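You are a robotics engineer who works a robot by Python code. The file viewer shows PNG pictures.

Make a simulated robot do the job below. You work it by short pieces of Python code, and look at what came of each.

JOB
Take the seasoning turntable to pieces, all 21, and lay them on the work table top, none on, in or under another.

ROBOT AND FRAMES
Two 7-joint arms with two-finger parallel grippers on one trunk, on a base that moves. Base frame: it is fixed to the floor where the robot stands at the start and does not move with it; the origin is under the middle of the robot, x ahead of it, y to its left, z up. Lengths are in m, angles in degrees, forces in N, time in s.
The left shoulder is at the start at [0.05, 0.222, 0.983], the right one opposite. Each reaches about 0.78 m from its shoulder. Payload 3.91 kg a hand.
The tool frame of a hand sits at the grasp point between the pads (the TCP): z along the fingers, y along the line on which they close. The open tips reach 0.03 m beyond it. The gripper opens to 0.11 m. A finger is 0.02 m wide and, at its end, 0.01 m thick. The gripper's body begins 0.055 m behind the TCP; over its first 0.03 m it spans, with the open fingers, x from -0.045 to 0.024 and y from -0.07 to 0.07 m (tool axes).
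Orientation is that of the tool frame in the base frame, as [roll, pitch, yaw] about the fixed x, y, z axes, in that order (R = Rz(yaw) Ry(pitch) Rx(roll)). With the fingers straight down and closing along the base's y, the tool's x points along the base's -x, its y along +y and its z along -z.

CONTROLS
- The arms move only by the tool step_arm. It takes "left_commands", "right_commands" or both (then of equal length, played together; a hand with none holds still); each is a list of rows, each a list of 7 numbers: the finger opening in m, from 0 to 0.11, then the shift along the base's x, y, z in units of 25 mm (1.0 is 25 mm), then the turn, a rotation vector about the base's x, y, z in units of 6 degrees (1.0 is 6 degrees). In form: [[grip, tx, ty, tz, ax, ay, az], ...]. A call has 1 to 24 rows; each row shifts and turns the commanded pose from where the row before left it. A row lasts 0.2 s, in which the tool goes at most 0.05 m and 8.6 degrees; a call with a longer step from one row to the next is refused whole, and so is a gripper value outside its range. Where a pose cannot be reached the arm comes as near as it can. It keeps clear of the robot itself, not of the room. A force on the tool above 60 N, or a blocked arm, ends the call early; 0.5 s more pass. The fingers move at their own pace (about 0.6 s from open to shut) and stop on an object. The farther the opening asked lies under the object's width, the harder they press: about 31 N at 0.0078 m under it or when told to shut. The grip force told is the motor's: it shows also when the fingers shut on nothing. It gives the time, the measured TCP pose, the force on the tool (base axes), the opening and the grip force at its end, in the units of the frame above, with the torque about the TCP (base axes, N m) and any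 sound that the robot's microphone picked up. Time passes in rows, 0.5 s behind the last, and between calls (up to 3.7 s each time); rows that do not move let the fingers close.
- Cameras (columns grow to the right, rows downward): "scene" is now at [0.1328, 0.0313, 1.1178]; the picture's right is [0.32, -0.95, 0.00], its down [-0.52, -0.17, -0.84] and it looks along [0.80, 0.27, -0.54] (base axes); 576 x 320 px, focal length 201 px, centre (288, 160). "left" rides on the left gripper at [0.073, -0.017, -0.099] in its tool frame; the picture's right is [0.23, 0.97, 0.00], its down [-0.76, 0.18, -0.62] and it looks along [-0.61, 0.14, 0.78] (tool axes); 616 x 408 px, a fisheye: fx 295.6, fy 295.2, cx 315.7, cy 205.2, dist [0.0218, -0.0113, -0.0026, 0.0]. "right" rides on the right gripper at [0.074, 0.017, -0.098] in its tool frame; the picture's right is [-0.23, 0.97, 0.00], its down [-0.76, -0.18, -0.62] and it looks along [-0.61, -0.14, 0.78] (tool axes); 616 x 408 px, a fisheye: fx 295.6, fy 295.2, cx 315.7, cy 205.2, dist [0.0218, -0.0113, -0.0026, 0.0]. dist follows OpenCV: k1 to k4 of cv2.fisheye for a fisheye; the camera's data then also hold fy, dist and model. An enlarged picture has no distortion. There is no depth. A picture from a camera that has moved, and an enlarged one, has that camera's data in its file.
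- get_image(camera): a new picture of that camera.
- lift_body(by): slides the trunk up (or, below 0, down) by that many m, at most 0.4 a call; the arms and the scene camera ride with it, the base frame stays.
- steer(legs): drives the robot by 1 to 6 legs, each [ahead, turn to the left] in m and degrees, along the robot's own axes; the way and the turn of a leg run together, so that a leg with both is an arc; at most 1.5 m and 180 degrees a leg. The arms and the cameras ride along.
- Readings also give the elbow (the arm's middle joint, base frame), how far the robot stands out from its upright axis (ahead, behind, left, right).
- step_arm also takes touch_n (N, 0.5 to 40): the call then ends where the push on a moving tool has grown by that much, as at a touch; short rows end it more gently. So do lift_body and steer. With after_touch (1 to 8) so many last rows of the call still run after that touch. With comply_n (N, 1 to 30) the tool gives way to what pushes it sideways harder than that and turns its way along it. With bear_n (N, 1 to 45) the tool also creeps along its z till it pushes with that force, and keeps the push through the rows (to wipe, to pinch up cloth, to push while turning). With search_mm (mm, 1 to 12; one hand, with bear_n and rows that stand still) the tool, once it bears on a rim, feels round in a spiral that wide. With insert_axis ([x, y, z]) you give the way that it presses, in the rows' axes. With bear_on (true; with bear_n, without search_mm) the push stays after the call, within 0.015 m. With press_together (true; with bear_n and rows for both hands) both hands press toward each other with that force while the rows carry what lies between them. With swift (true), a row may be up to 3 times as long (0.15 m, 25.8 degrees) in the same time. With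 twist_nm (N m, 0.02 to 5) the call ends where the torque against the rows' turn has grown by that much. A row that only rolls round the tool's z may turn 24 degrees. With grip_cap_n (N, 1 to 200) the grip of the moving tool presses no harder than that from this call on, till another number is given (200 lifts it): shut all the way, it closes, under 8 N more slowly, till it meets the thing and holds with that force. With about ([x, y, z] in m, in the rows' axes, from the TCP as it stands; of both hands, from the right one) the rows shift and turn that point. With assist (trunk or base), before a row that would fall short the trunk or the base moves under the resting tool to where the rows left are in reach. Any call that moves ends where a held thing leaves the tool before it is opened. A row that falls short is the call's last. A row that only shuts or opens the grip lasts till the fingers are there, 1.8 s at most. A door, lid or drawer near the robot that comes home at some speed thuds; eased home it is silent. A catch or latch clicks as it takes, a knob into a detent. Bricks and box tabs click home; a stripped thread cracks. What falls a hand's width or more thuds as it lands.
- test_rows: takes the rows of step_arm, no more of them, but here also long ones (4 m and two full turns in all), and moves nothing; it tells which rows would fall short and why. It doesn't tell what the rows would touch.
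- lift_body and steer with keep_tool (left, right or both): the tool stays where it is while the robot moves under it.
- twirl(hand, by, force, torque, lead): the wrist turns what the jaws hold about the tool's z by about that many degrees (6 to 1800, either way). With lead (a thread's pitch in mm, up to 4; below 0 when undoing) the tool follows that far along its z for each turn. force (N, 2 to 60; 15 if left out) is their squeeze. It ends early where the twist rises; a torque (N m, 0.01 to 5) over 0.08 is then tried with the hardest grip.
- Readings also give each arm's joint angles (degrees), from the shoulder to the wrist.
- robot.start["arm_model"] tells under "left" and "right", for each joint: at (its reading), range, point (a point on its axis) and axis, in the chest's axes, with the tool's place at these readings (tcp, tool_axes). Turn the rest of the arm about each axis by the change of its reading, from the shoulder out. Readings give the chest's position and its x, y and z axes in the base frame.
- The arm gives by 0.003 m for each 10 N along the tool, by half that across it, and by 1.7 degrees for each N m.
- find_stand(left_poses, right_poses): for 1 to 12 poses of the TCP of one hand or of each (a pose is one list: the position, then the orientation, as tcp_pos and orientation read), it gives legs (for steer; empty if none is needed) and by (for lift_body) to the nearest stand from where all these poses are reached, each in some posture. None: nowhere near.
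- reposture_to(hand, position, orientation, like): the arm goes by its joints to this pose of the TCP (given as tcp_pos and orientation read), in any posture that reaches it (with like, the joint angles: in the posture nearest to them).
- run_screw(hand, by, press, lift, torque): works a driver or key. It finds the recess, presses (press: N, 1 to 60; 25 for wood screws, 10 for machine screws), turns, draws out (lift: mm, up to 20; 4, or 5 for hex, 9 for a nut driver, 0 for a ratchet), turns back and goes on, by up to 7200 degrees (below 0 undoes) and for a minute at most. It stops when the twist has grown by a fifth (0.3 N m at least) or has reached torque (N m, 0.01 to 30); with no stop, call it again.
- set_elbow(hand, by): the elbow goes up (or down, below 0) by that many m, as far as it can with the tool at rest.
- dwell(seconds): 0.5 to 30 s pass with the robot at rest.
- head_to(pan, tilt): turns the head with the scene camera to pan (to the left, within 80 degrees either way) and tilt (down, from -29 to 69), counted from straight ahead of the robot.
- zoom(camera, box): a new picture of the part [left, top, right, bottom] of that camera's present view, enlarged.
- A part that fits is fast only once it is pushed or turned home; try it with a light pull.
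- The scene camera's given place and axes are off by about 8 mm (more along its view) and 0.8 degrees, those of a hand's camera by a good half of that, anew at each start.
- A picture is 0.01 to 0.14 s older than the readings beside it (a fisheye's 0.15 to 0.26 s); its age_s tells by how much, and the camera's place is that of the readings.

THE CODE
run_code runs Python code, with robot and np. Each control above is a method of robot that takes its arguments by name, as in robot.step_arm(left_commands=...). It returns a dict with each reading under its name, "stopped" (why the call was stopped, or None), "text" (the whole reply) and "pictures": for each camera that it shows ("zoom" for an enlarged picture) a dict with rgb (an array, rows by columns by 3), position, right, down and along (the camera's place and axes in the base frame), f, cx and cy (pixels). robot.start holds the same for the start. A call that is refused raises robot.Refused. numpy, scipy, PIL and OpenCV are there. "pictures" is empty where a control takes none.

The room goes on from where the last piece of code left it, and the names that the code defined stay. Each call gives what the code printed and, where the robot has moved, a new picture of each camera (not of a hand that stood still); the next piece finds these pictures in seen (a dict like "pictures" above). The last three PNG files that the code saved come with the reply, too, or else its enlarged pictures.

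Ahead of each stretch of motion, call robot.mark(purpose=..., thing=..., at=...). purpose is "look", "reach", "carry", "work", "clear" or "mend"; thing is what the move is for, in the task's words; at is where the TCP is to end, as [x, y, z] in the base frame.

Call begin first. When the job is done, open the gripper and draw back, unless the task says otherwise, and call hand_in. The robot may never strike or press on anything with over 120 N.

Request:
begin()

```text
The code runs in /workdir/runs/start0.
t: 0.0
left_tcp_pos: [0.4096, 0.2242, 1.0337]
left_orientation: [180.0, -0.1, -179.9]
left_contact_force: [0.1, 0.8, 0.3]
left_ft_torque: [0.0, 0.02, 0.01]
left_gripper_width: 0.11
left_grasp_force: 0.1
left_joint angles: [119.2, 45.6, -83.5, 93.2, -66.2, 115.2, -125.8]
left_elbow: [0.243, 0.4193, 1.092]
right_tcp_pos: [0.3935, -0.0854, 1.1268]
right_orientation: [179.9, 0.0, 180.0]
right_contact_force: [-0.3, -0.7, 0.1]
right_ft_torque: [0.0, -0.02, 0.0]
right_gripper_width: 0.1101
right_grasp_force: 0.1
right_joint angles: [134.0, 19.2, -89.9, 71.6, -52.6, 115.2, -118.9]
right_elbow: [0.2574, -0.3022, 1.1841]
trunk travel left (down, up): [-0.225, 0.257]
robot x, y, heading: [0.0007, 0.0017, 0.5]
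stands out: [0.456, 0.293, 0.487, 0.363]
chest position: [-0.0009, 0.0002, 0.9846]
chest axes: [[1.0, 0.0, 0.0], [0.0, 1.0, 0.0], [0.0, 0.0, 1.0]]
head pan, tilt: [18.6, 33.0]
at 0 s; pictures: scene, right, left
```

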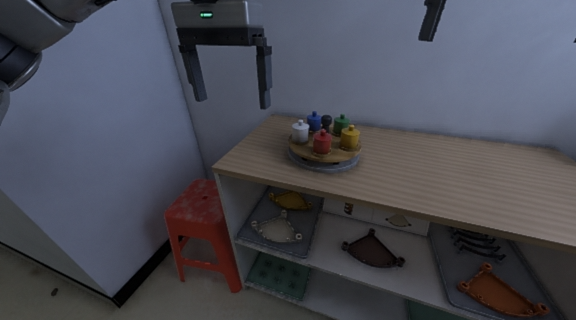

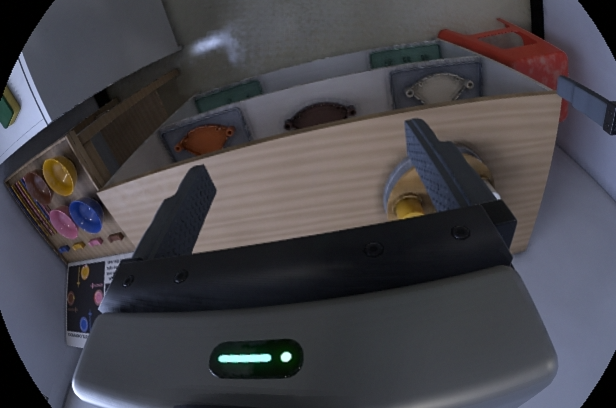

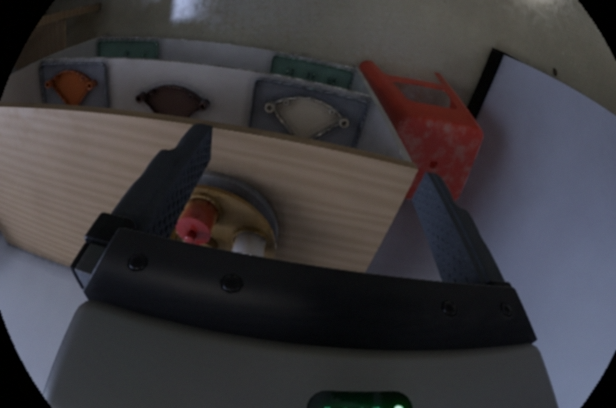

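```python
import json
print({k:(v if k not in('pictures','text') else '...') for k,v in robot.start.items()})
for k,v in robot.start['pictures'].items():
    print(k,{a:b for a,b in v.items() if a!='rgb'})
z=robot.zoom(camera='scene',box=[275,95,375,185])
print({a:b for a,b in z['pictures']['zoom'].items() if a!='rgb'}, z['pictures']['zoom']['rgb'].shape)
print(z['text'])
```

```text
{'stopped': None, 'text': '...', 't': 0.0, 'left_tcp_pos': [0.4096, 0.2242, 1.0337], 'left_orientation': [180.0, -0.1, -179.9], 'left_contact_force': [0.1, 0.8, 0.3], 'left_ft_torque': [0.0, 0.02, 0.01], 'left_gripper_width': 0.11, 'left_grasp_force': 0.1, 'left_joint angles': [119.2, 45.6, -83.5, 93.2, -66.2, 115.2, -125.8], 'left_elbow': [0.243, 0.4193, 1.092], 'right_tcp_pos': [0.3935, -0.0854, 1.1268], 'right_orientation': [179.9, 0.0, 180.0], 'right_contact_force': [-0.3, -0.7, 0.1], 'right_ft_torque': [0.0, -0.02, 0.0], 'right_gripper_width': 0.1101, 'right_grasp_force': 0.1, 'right_joint angles': [134.0, 19.2, -89.9, 71.6, -52.6, 115.2, -118.9], 'right_elbow': [0.2574, -0.3022, 1.1841], 'trunk travel left (down, up)': [-0.225, 0.257], 'robot x, y, heading': [0.0007, 0.0017, 0.5], 'stands out': [0.456, 0.293, 0.487, 0.363], 'chest position': [-0.0009, 0.0002, 0.9846], 'chest axes': [[1.0, 0.0, 0.0], [0.0, 1.0, 0.0], [0.0, 0.0, 1.0]], 'head pan, tilt': [18.6, 33.0], 'pictures': '...', 'arm_model': {'left': {'at': [119.18, 45.62, -83.49, 93.16, -66.21, 115.16, -125.84], 'range': [[-66.0, 170.0], [-23.0, 147.0], [-147.0, 147.0], [2.0, 144.0], [-164.0, 164.0], [-115.0, 115.0], [-172.0, 172.0]], 'point': [[0.05, 0.1578, 0.0], [0.05, 0.2222, 0.0], [0.1045, 0.2861, 0.0304], [0.243, 0.421, 0.1104], [0.3047, 0.367, 0.1569], [0.4086, 0.2234, 0.2403], [0.4086, 0.2234, 0.1853]], 'axis': [[0.0, -1.0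, 0.0], [-0.4875, 0.0, 0.8731], [-0.6107, -0.7147, -0.341], [0.5551, -0.0792, -0.828], [-0.5303, 0.7332, -0.4257], [0.8103, 0.586, 0.0], [-0.0003, 0.0004, 1.0]], 'slides': [False, False, False, False, False, False, False], 'tcp': [0.4086, 0.2233, 0.0503], 'tool_axes': [[-1.0, -0.0006, -0.0003], [-0.0006, 1.0, -0.0004], [0.0003, -0.0004, -1.0]]}, 'right': {'at': [133.99, 19.22, -89.89, 71.61, -52.59, 115.16, -118.91], 'range': [[-66.0, 170.0], [-23.0, 147.0], [-147.0, 147.0], [2.0, 144.0], [-164.0, 164.0], [-115.0, 115.0], [-172.0, 172.0]], 'point': [[0.05, -0.1578, 0.0], [0.05, -0.2222, 0.0], [0.1107, -0.2516, 0.0585], [0.2569, -0.3013, 0.1998], [0.3086, -0.2405, 0.2499], [0.3944, -0.0854, 0.3332], [0.3944, -0.0854, 0.2782]], 'axis': [[0.0, -1.0, 0.0], [0.6945, 0.0, -0.7195], [0.6794, -0.3293, 0.6558], [-0.695, -0.0018, 0.719], [0.4378, 0.7922, 0.4252], [-0.8752, 0.4837, 0.0002], [-0.0001, 0.0001, -1.0]], 'slides': [False, False, False, False, False, False, False], 'tcp': [0.3944, -0.0854, 0.1432], 'tool_axes': [[-1.0, 0.0002, 0.0001], [0.0002, 1.0, 0.0001], [-0.0001, 0.0001, -1.0]]}}}
scene {'position': array([0.1328, 0.0313, 1.1178]), 'right': array([ 0.3195, -0.9476,  0.    ]), 'down': array([-0.5156, -0.1738, -0.839 ]), 'along': array([ 0.7951,  0.268 , -0.5441]), 'f': 201.0, 'cx': 288.0, 'cy': 160.0, 'age_s': 0.11}
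right {'position': array([ 0.3196, -0.0681,  1.2233]), 'right': array([ 2.271e-01,  9.739e-01, -2.000e-04]), 'down': array([ 0.7624, -0.1777,  0.6223]), 'along': array([ 0.606 , -0.1415, -0.7828]), 'f': 295.6, 'cx': 315.7, 'cy': 205.2, 'fy': 295.2, 'dist': array([ 0.0218, -0.0113, -0.0026,  0.    ]), 'model': 'fisheye', 'age_s': 0.233}
left {'position': array([0.3355, 0.2064, 1.1309]), 'right': array([-0.2281,  0.9736, -0.0012]), 'down': array([0.7612, 0.1792, 0.6233]), 'along': array([ 0.6071,  0.1414, -0.782 ]), 'f': 295.6, 'cx': 315.7, 'cy': 205.2, 'fy': 295.2, 'dist': array([ 0.0218, -0.0113, -0.0026,  0.    ]), 'model': 'fisheye', 'age_s': 0.215}
{'position': array([0.1328, 0.0313, 1.1178]), 'right': array([ 0.3195, -0.9476,  0.    ]), 'down': array([-0.5156, -0.1738, -0.839 ]), 'along': array([ 0.7951,  0.268 , -0.5441]), 'f': 714.5, 'cx': 156.4, 'cy': 231.1, 'age_s': 0.11} (320, 576, 3)
3.55 times; it has an f, cx and cy of its own
at 0 s; pictures: 002_zoom.png
```

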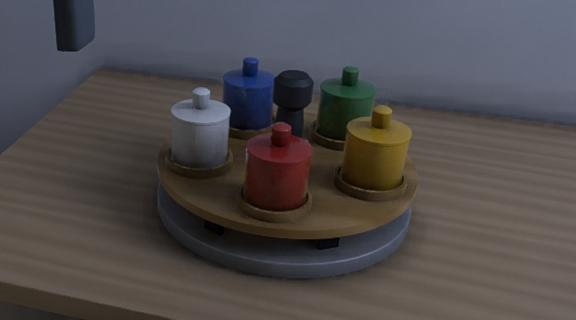

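```python
from PIL import Image
def save(p,name,scale=1,gamma=1.0):
    a=p['rgb'] if isinstance(p,dict) else p
    if gamma!=1.0: a=(255*(a/255.)**gamma).astype(np.uint8)
    im=Image.fromarray(a)
    if scale!=1: im=im.resize((int(im.width*scale),int(im.height*scale)),Image.LANCZOS)
    im.save(name)
def zoom(cam,box):
    return robot.zoom(camera=cam,box=box)['pictures']['zoom']
z1=zoom('scene',[283,105,369,153]); save(z1,'a.png',2,0.7)
z2=zoom('scene',[283,135,369,183]); save(z2,'b.png',2,0.7)
z3=zoom('scene',[310,180,450,258]); save(z3,'c.png',2,0.7)
```

```text
at 0 s; pictures: a.png, b.png, c.png
```

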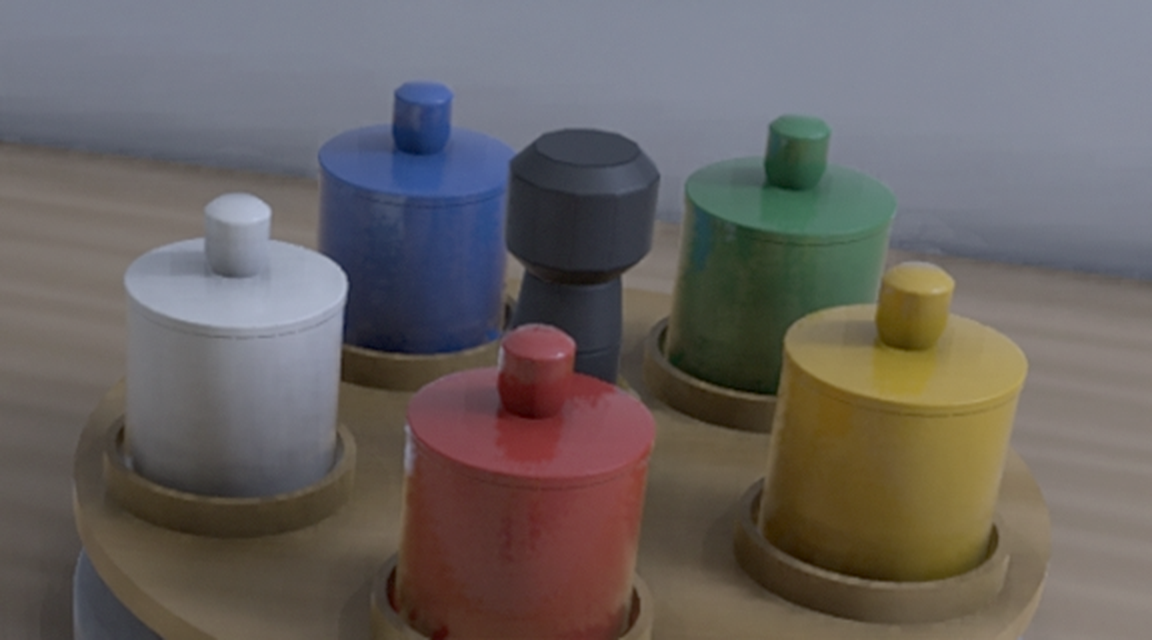

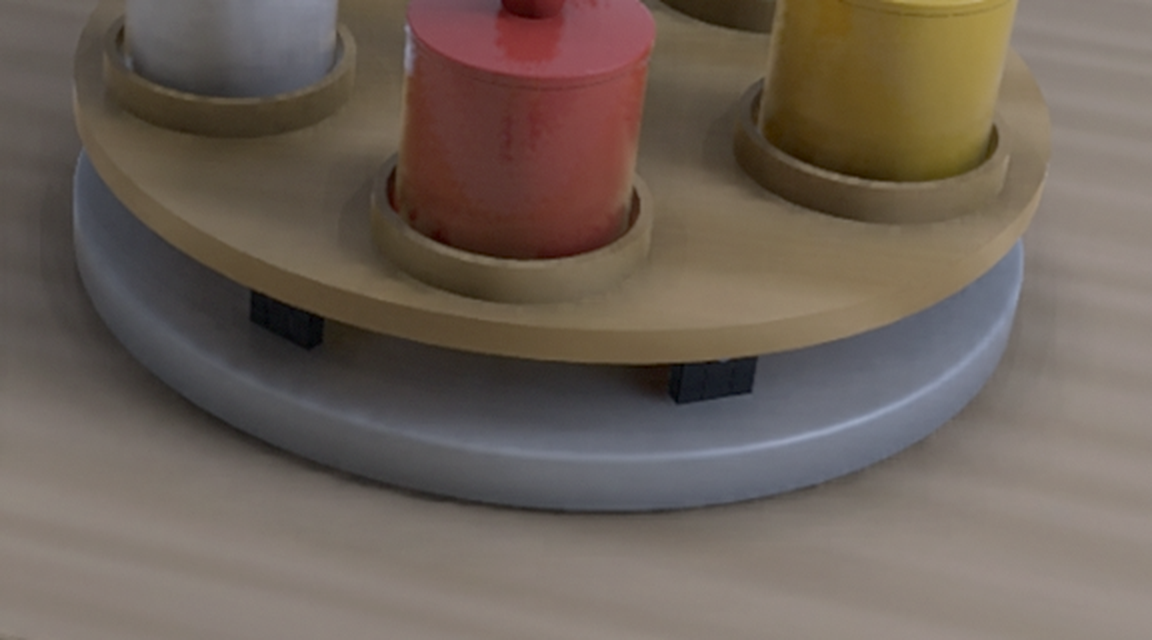

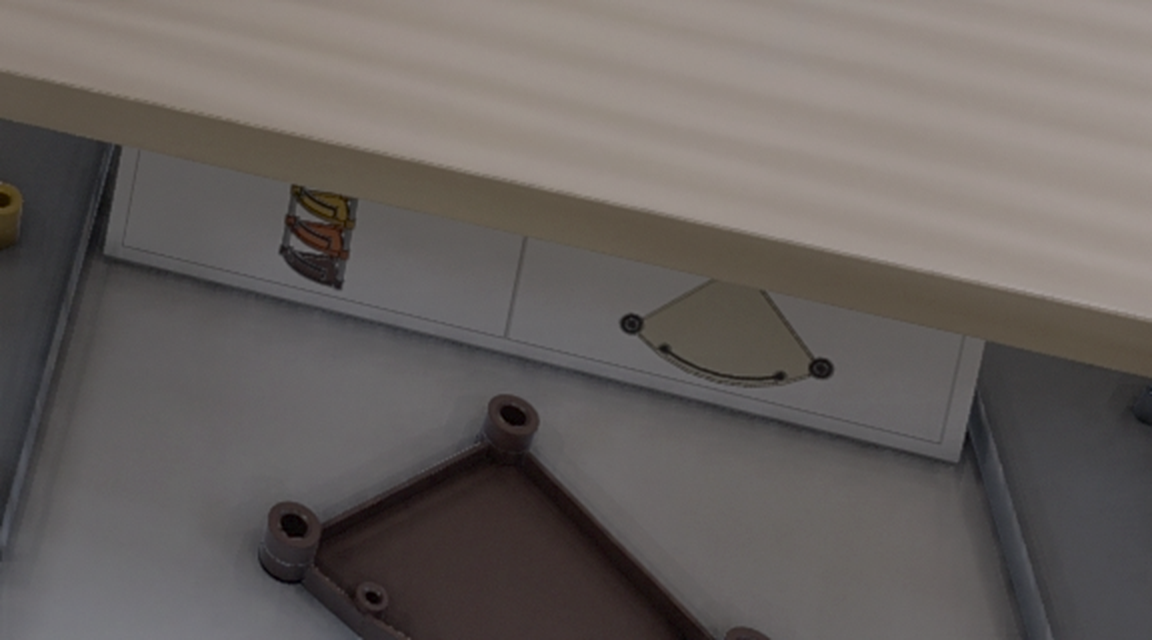

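```python
import cv2
from scipy.spatial.transform import Rotation as Rot
def ray(p,u,v):
    if p.get('model')=='fisheye':
        K=np.array([[p['f'],0,p['cx']],[0,p['fy'],p['cy']],[0,0,1]])
        x=(u-p['cx'])/p['f']; y=(v-p['cy'])/p['fy']; td=np.hypot(x,y); th=td
        k=p['dist']
        for i in range(20):
            th=td/(1+k[0]*th**2+k[1]*th**4+k[2]*th**6+k[3]*th**8)
        s=np.sin(th)/max(td,1e-9)
        d=np.array([x*s,y*s,np.cos(th)])
    else:
        d=np.array([(u-p['cx'])/p['f'],(v-p['cy'])/p['f'],1.])
    w=d[0]*np.array(p['right'])+d[1]*np.array(p['down'])+d[2]*np.array(p['along'])
    return np.array(p['position']),w/np.linalg.norm(w)
def proj(p,X):
    X=np.atleast_2d(X)-np.array(p['position'])
    x=X@np.array(p['right']);y=X@np.array(p['down']);z=X@np.array(p['along'])
    if p.get('model')=='fisheye':
        r=np.hypot(x,y); th=np.arctan2(r,z);k=p['dist']
        td=th*(1+k[0]*th**2+k[1]*th**4+k[2]*th**6+k[3]*th**8)
        return np.c_[p['cx']+p['f']*td*x/np.maximum(r,1e-9),p['cy']+p['fy']*td*y/np.maximum(r,1e-9)]
    return np.c_[p['cx']+p['f']*x/z,p['cy']+p['f']*y/z]
def onz(p,u,v,z):
    o,d=ray(p,u,v); return o+d*(z-o[2])/d[2]
def tri(obs):
    A=np.zeros((3,3));b=np.zeros(3);R=[]
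    for p,u,v in obs:
        o,d=ray(p,u,v);M=np.eye(3)-np.outer(d,d);A+=M;b+=M@o;R.append((o,M))
    X=np.linalg.solve(A,b)
    return X,[round(float(np.linalg.norm(M@(X-o))),4) for o,M in R]
np.set_printoptions(precision=4,suppress=True,linewidth=150)
S0=robot.start['pictures']
print(tri([(S0['scene'],213,167),(S0['left'],416,168),(S0['right'],558,95)]))
zl=zoom('left',[150,150,310,270]); save(zl,'a.png',1.5,0.7)
zr=zoom('right',[365,125,515,235]); save(zr,'b.png',1.5,0.7)
zs=zoom('scene',[190,100,400,220]); save(zs,'c.png',2,0.7)
print(zl['rgb'].shape)
```

```text
(array([0.519 , 0.3917, 0.7669]), [0.0125, 0.0099, 0.0183])
(616, 616, 3)
at 0 s; pictures: a.png, b.png, c.png
```

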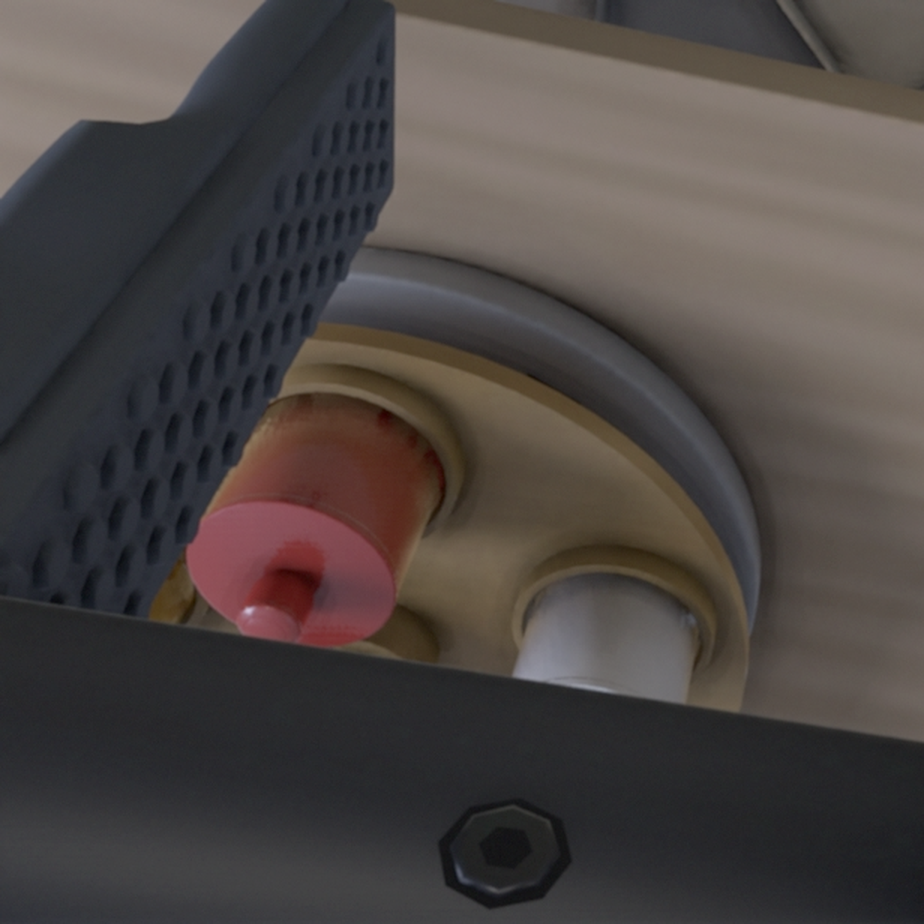

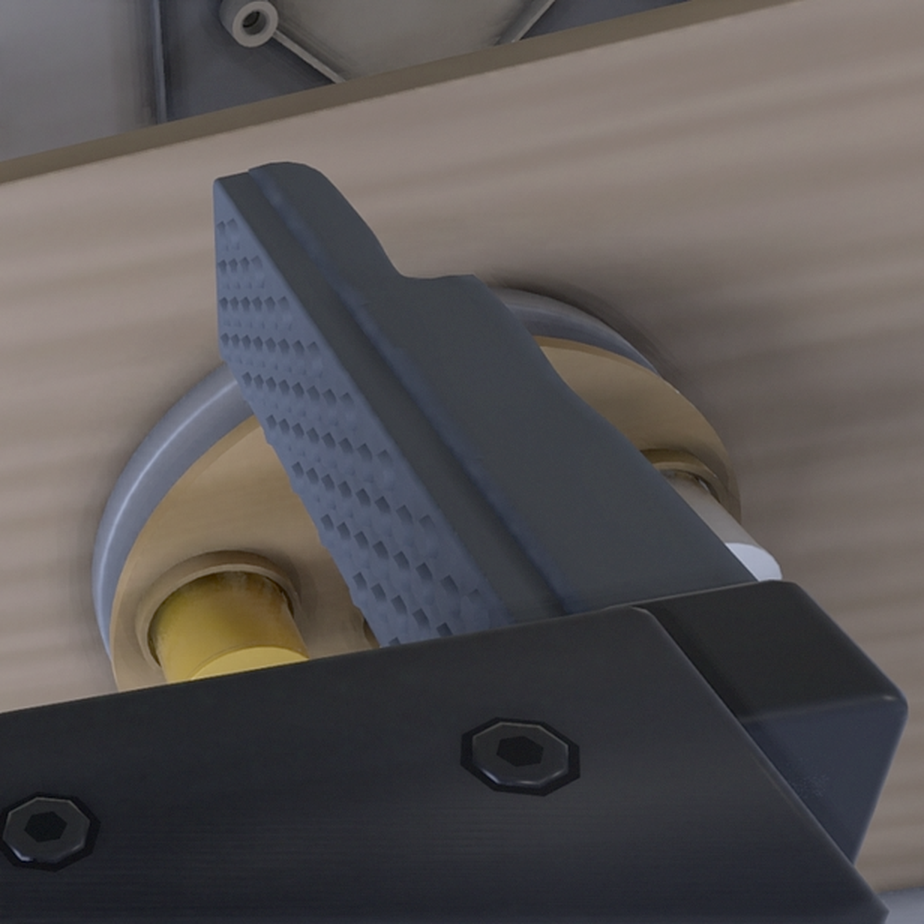

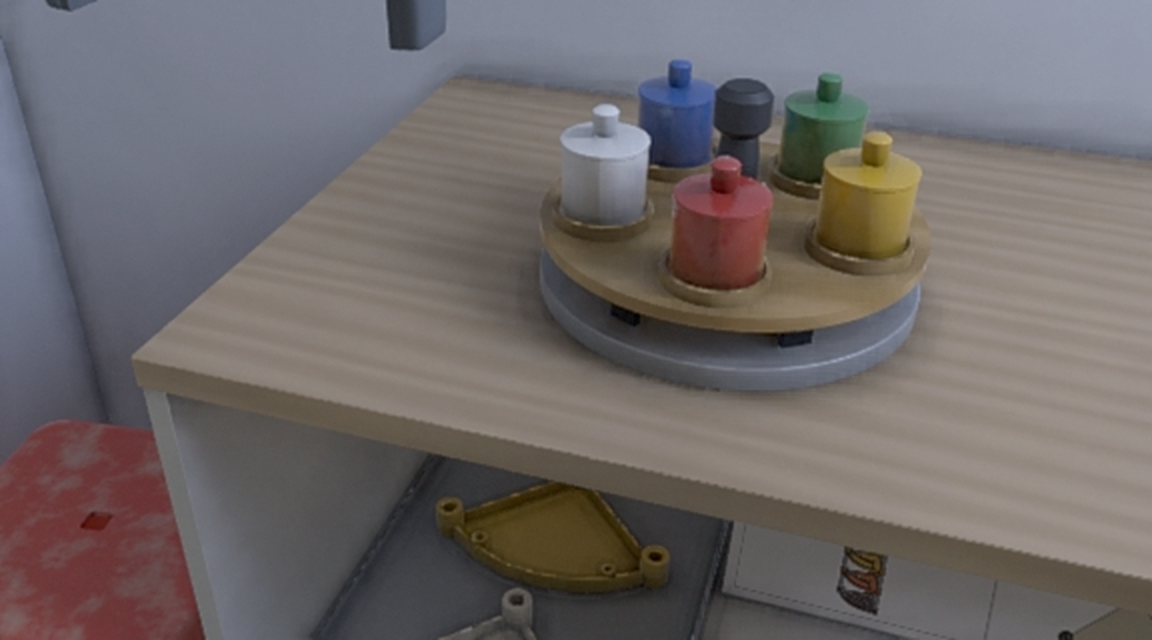

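```python
print(tri([(z1,538/2,338/2),(zl,268/1.5,622/1.5)]))
print(tri([(z1,530/2,421/2),(zl,292/1.5,575/1.5)]))
zc_l=zoom('left',[380,130,460,210]); save(zc_l,'a.png',1,0.7)
zc_r=zoom('right',[520,60,600,140]); save(zc_r,'b.png',1,0.7)
zc_r2=zoom('right',[60,150,200,290]); save(zc_r2,'c.png',1,0.7)
```

```text
(array([0.6214, 0.1037, 0.8896]), [0.0076, 0.0076])
(array([0.6234, 0.1035, 0.8712]), [0.0069, 0.0069])
at 0 s; pictures: a.png, b.png, c.png
```

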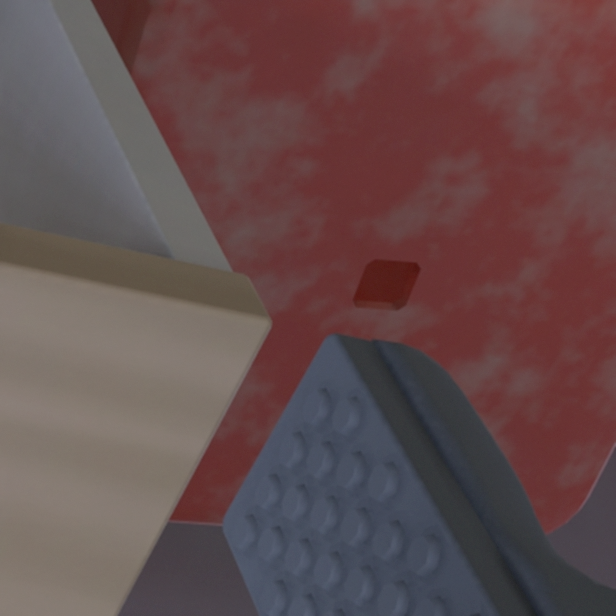

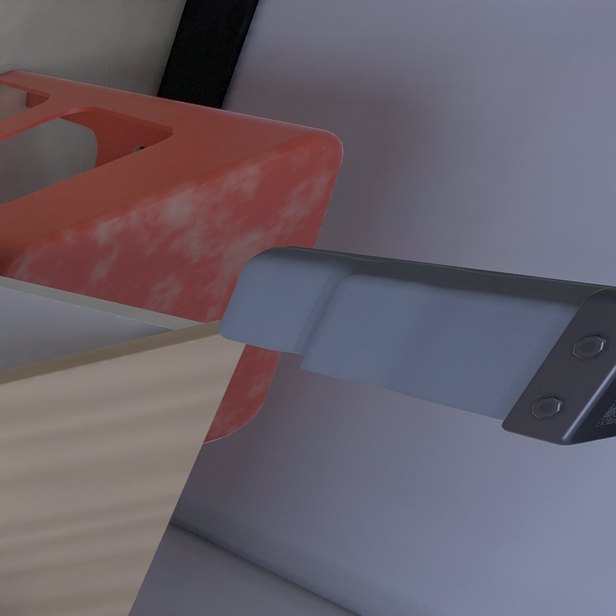

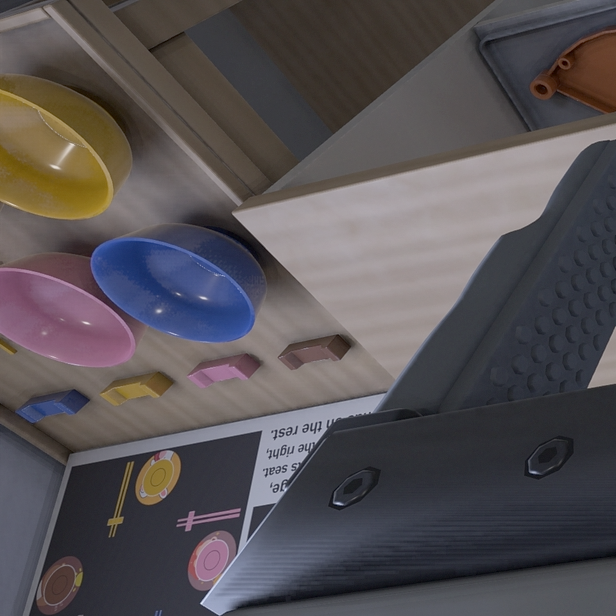

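```python
from PIL import ImageDraw
def Rof(o): return Rot.from_euler('xyz',o,degrees=True).as_matrix()
st=robot.start
def tool2base(st,h,P): return np.array(st[h+'_tcp_pos'])+np.atleast_2d(P)@Rof(st[h+'_orientation']).T
def annot(p,pts,name,scale=1,gamma=0.7,col=(255,0,0),r=3,lines=None):
    a=(255*(p['rgb']/255.)**gamma).astype(np.uint8)
    im=Image.fromarray(a).resize((int(a.shape[1]*scale),int(a.shape[0]*scale)),Image.LANCZOS)
    d=ImageDraw.Draw(im)
    if pts is not None and len(pts):
        for u,v in proj(p,pts):
            u=(u)*scale;v=(v)*scale
            d.ellipse([u-r,v-r,u+r,v+r],outline=col)
    for L in (lines or []):
        q=proj(p,L)*scale
        d.line([tuple(x) for x in q],fill=(0,255,0),width=1)
    if name: im.save(name)
    return im
tips=np.array([[sx*0.01,sy*0.055,0.03] for sx in(-1,1) for sy in(-1,1)])
ims=[];ZF={}
for h in('left','right'):
    uv=proj(S0[h],tool2base(st,h,tips)); print(h,uv)
    for j,sy in enumerate((0,1)):
        c=(uv[sy]+uv[sy+2])/2
        zz=zoom(h,[c[0]-40,c[1]-40,c[0]+40,c[1]+40]); ZF[h,sy]=zz
        ims.append(annot(zz,tool2base(st,h,tips),None))
W=Image.new('RGB',(1232,1232))
for i,im in enumerate(ims): W.paste(im,((i%2)*616,(i//2)*616))
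W.save('a.png')
zz=zoom('scene',[170,20,290,120]); ZF['scene']=zz
tips2=np.array([[sx*0.01,sy*yy,0.03] for sx in(-1,1) for sy in(-1,1) for yy in (0.055,0.065)])
annot(zz,tool2base(st,'left',tips2),'b.png',2)
zz=zoom('scene',[400,0,470,50]); ZF['scene2']=zz
annot(zz,tool2base(st,'right',tips2),'c.png',2)
```

```text
left [[208.7047 162.8253]
 [408.1937 201.0321]
 [210.0991 128.0176]
 [422.8587 171.9155]]
right [[223.9239 201.6669]
 [424.3845 163.6002]
 [209.2323 172.3936]
 [423.0601 128.6039]]
at 0 s; pictures: a.png, b.png, c.png
```

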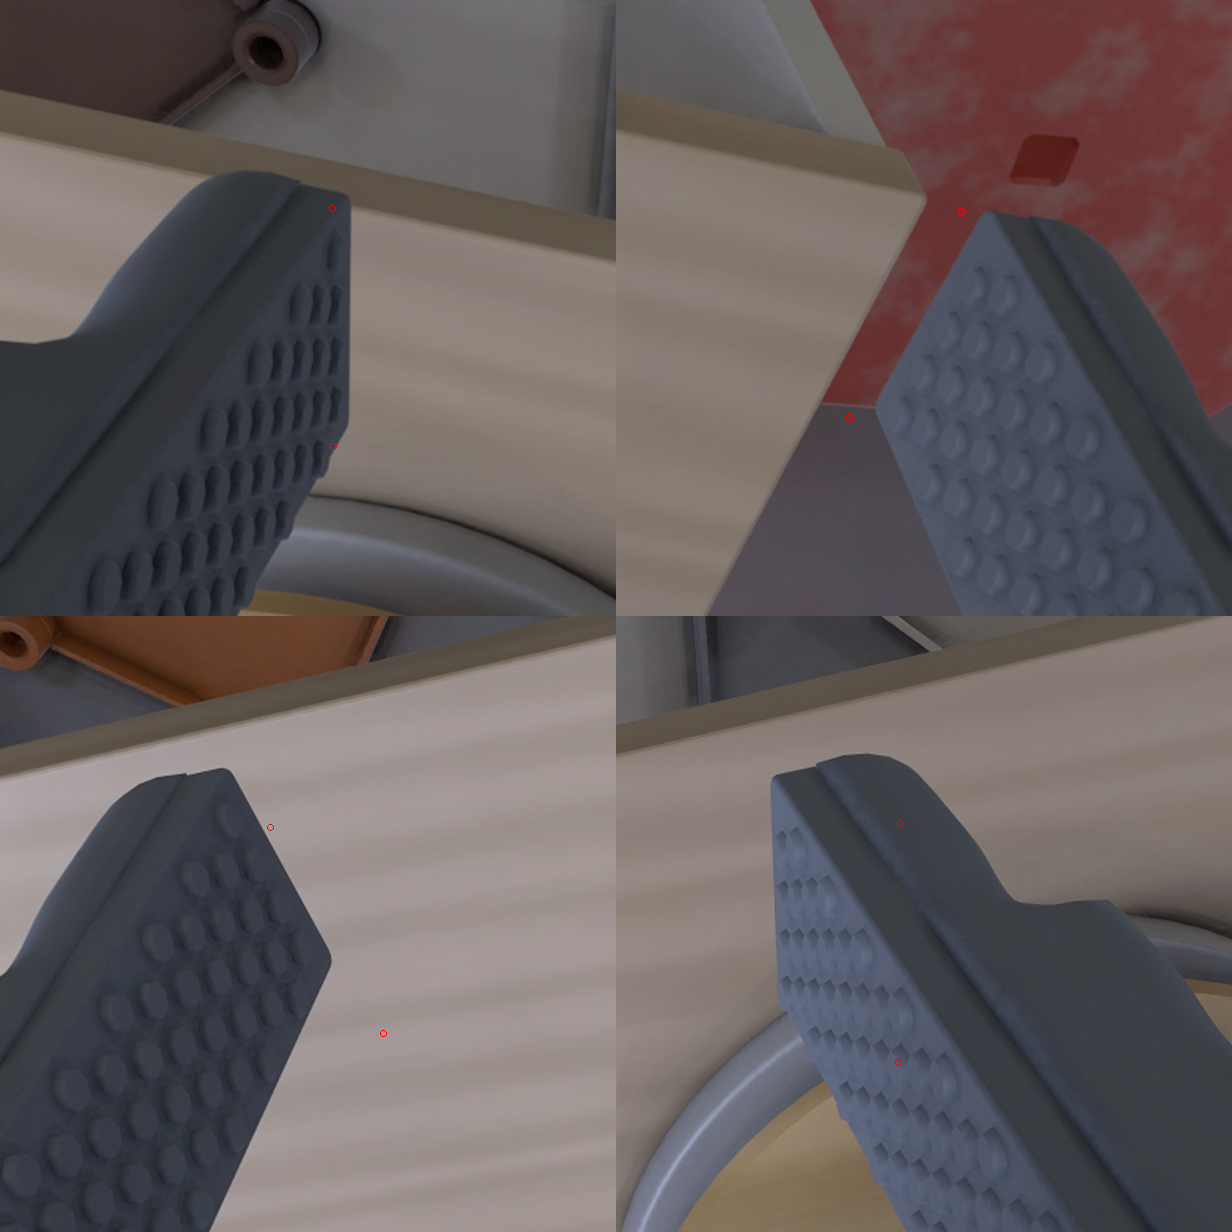

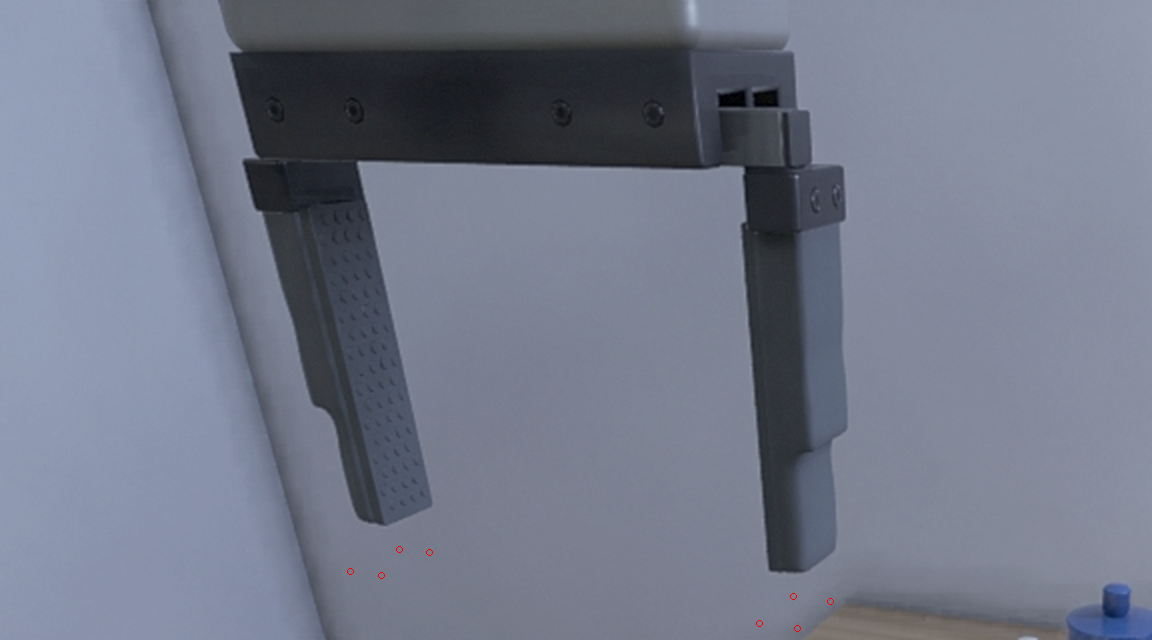

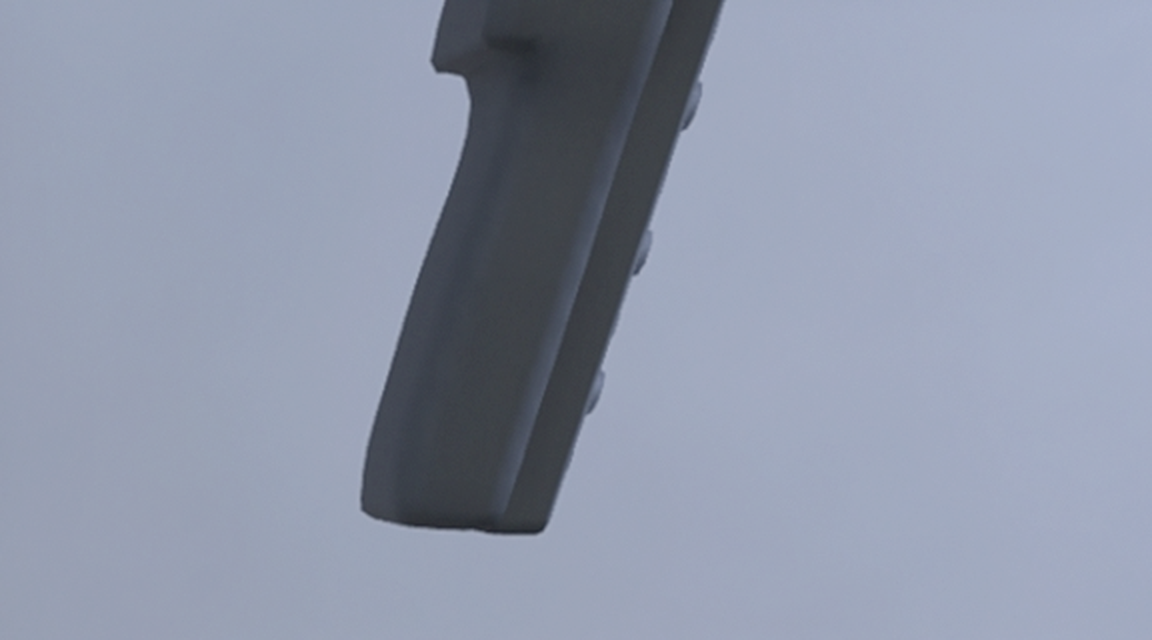

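```python
cur=dict(robot.start)
def tag(p,cam,st):
    p['cam']=cam
    if cam=='scene': p['Rm']=np.c_[p['right'],p['down'],p['along']]
    else:
        p['Rm']=Rof(st[cam+'_orientation']); p['tcp']=np.array(st[cam+'_tcp_pos'])
    p['st']=st
    return p
def zoom(cam,box):
    r=robot.zoom(camera=cam,box=[float(b) for b in box])
    return tag(r['pictures']['zoom'],cam,cur)
for k in S0: tag(S0[k],k,cur)
for p,c in[(z1,'scene'),(z2,'scene'),(z3,'scene'),(zs,'scene'),(zl,'left'),(zr,'right'),(zc_l,'left'),(zc_r,'right'),(zc_r2,'right'),(ZF['scene'],'scene'),(ZF['scene2'],'scene')]: tag(p,c,cur)
for h in('left','right'):
    for s in(0,1): tag(ZF[h,s],h,cur)
A_s=zoom('scene',[235,190,415,290]); save(A_s,'a.png',2,0.6)
A_l=zoom('left',[130,20,360,190]); save(A_l,'b.png',2,0.6)
A_r=zoom('right',[275,20,485,190]); save(A_r,'c.png',2,0.6)
print(robot.zoom(camera='left',box=[0,0,100,100]).keys())
```

```text
dict_keys(['stopped', 'text', '1.23 times; it has an f, cx and cy of its own', 'pictures'])
at 0 s; pictures: a.png, b.png, c.png
```

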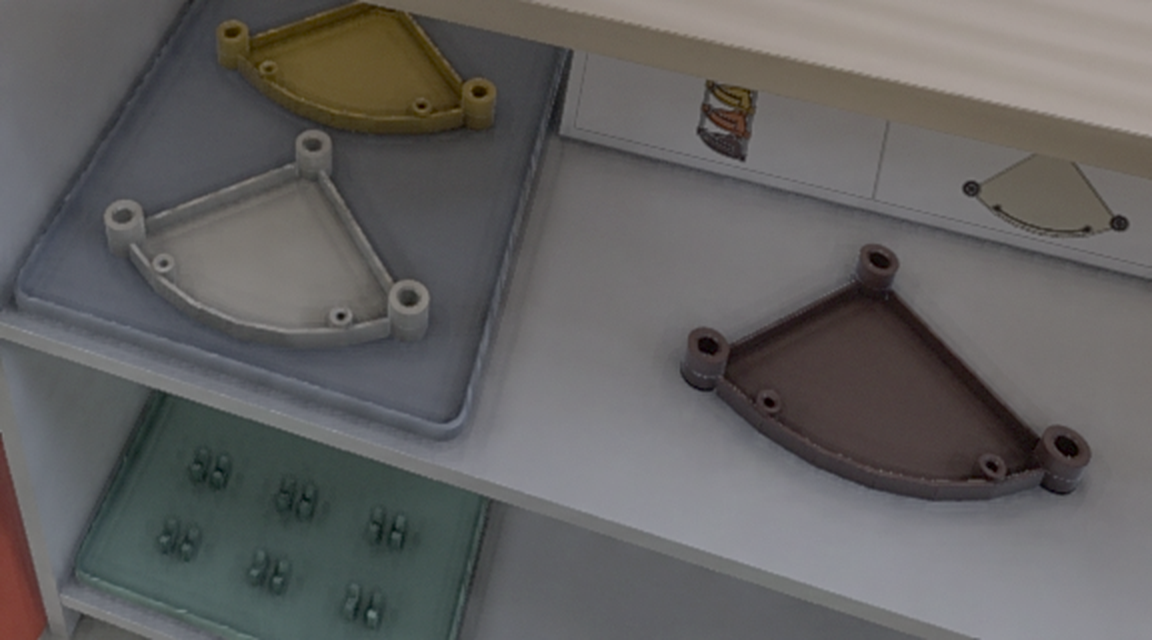

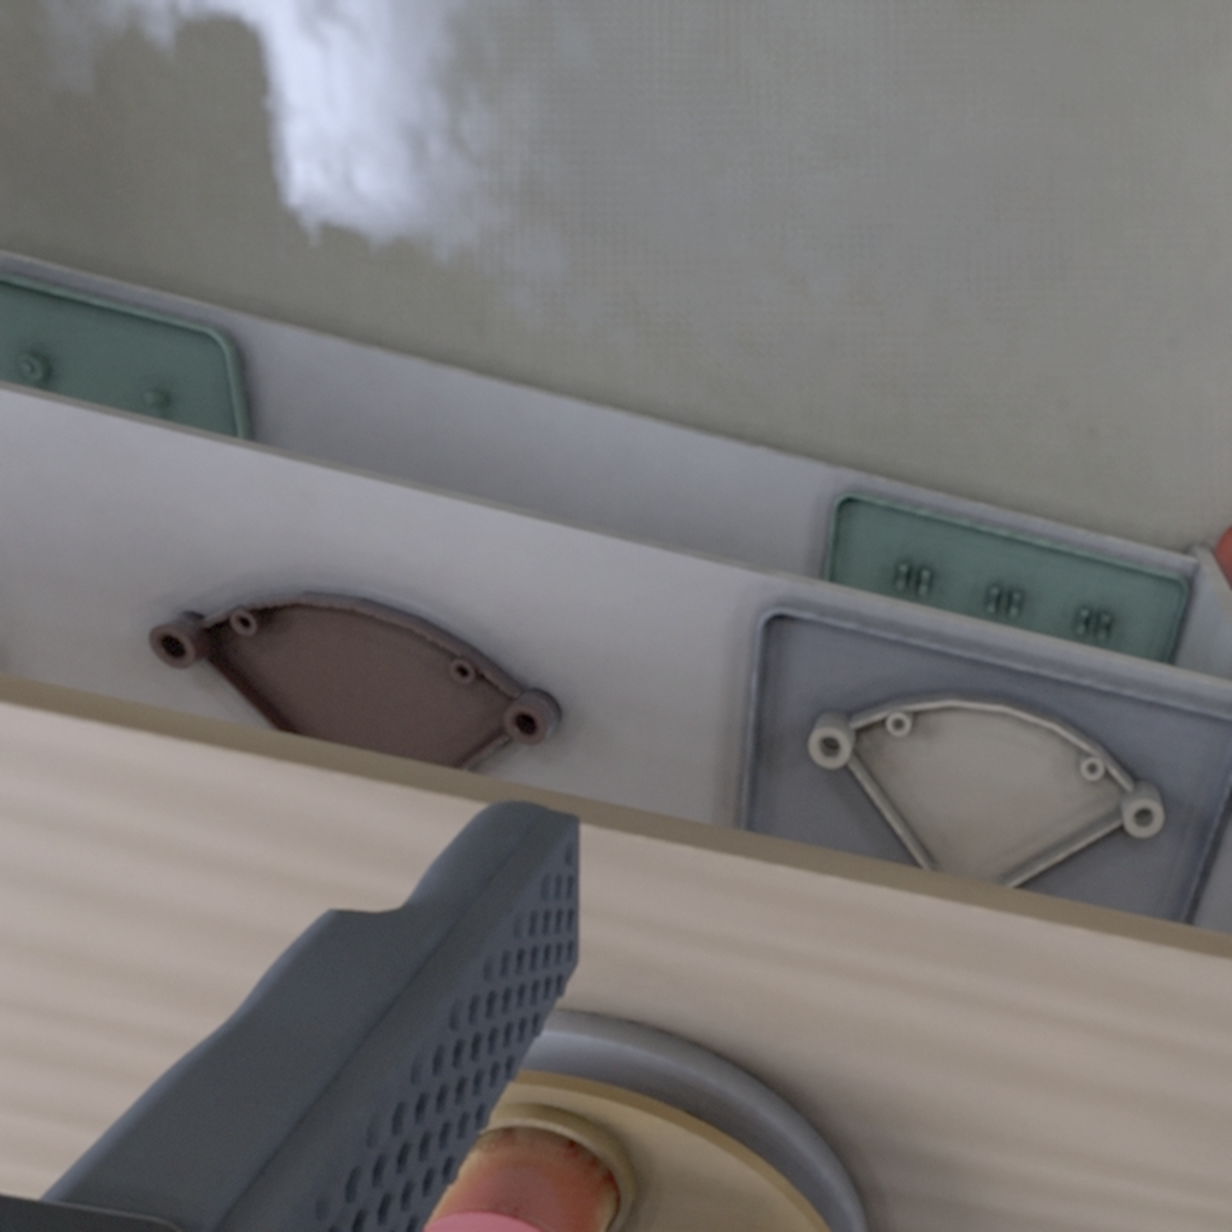

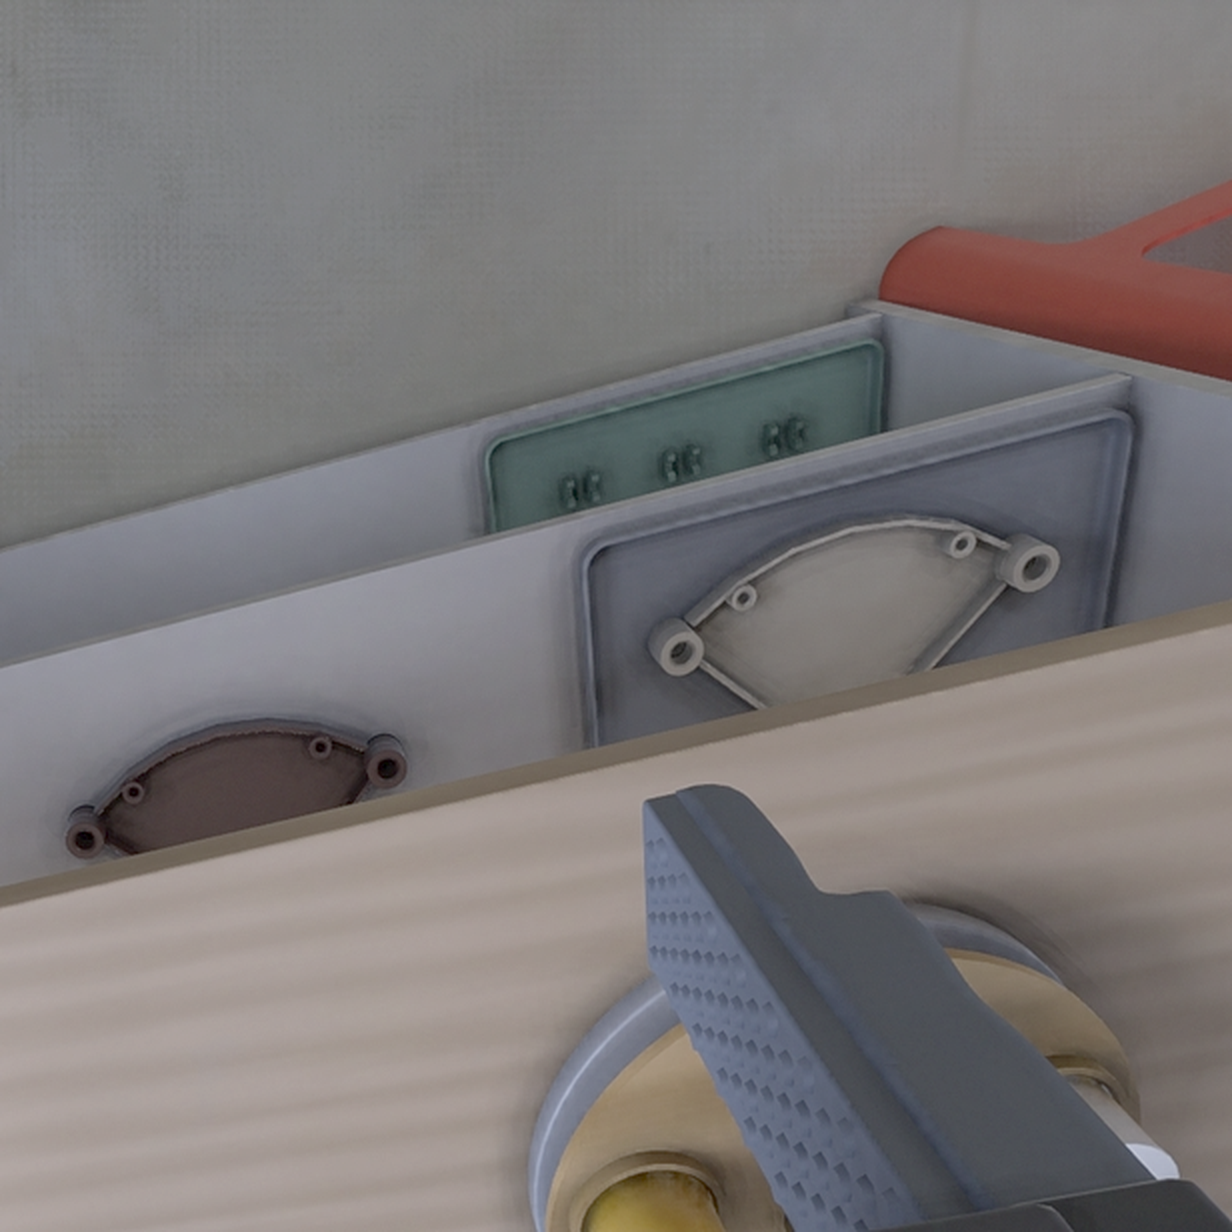

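```python
scr={'left':[(137,263),(232,284),(449,308),(505,309)],'right':[(128,281),(181,277),(374,249),(461,232)]}
W=Image.new('RGB',(1232,616));ZS={}
for i,h in enumerate(('left','right')):
    for j,c in enumerate(scr[h]):
        zz=zoom(h,[c[0]-20,c[1]-20,c[0]+20,c[1]+20]);ZS[h,j]=zz
        im=annot(zz,None,None,0.5,0.5); d=ImageDraw.Draw(im); d.line([154,0,154,20],fill='red');d.line([0,154,20,154],fill='red')
        W.paste(im,(j*308,i*308))
W.save('a.png')
```

```text
at 0 s; pictures: a.png
```

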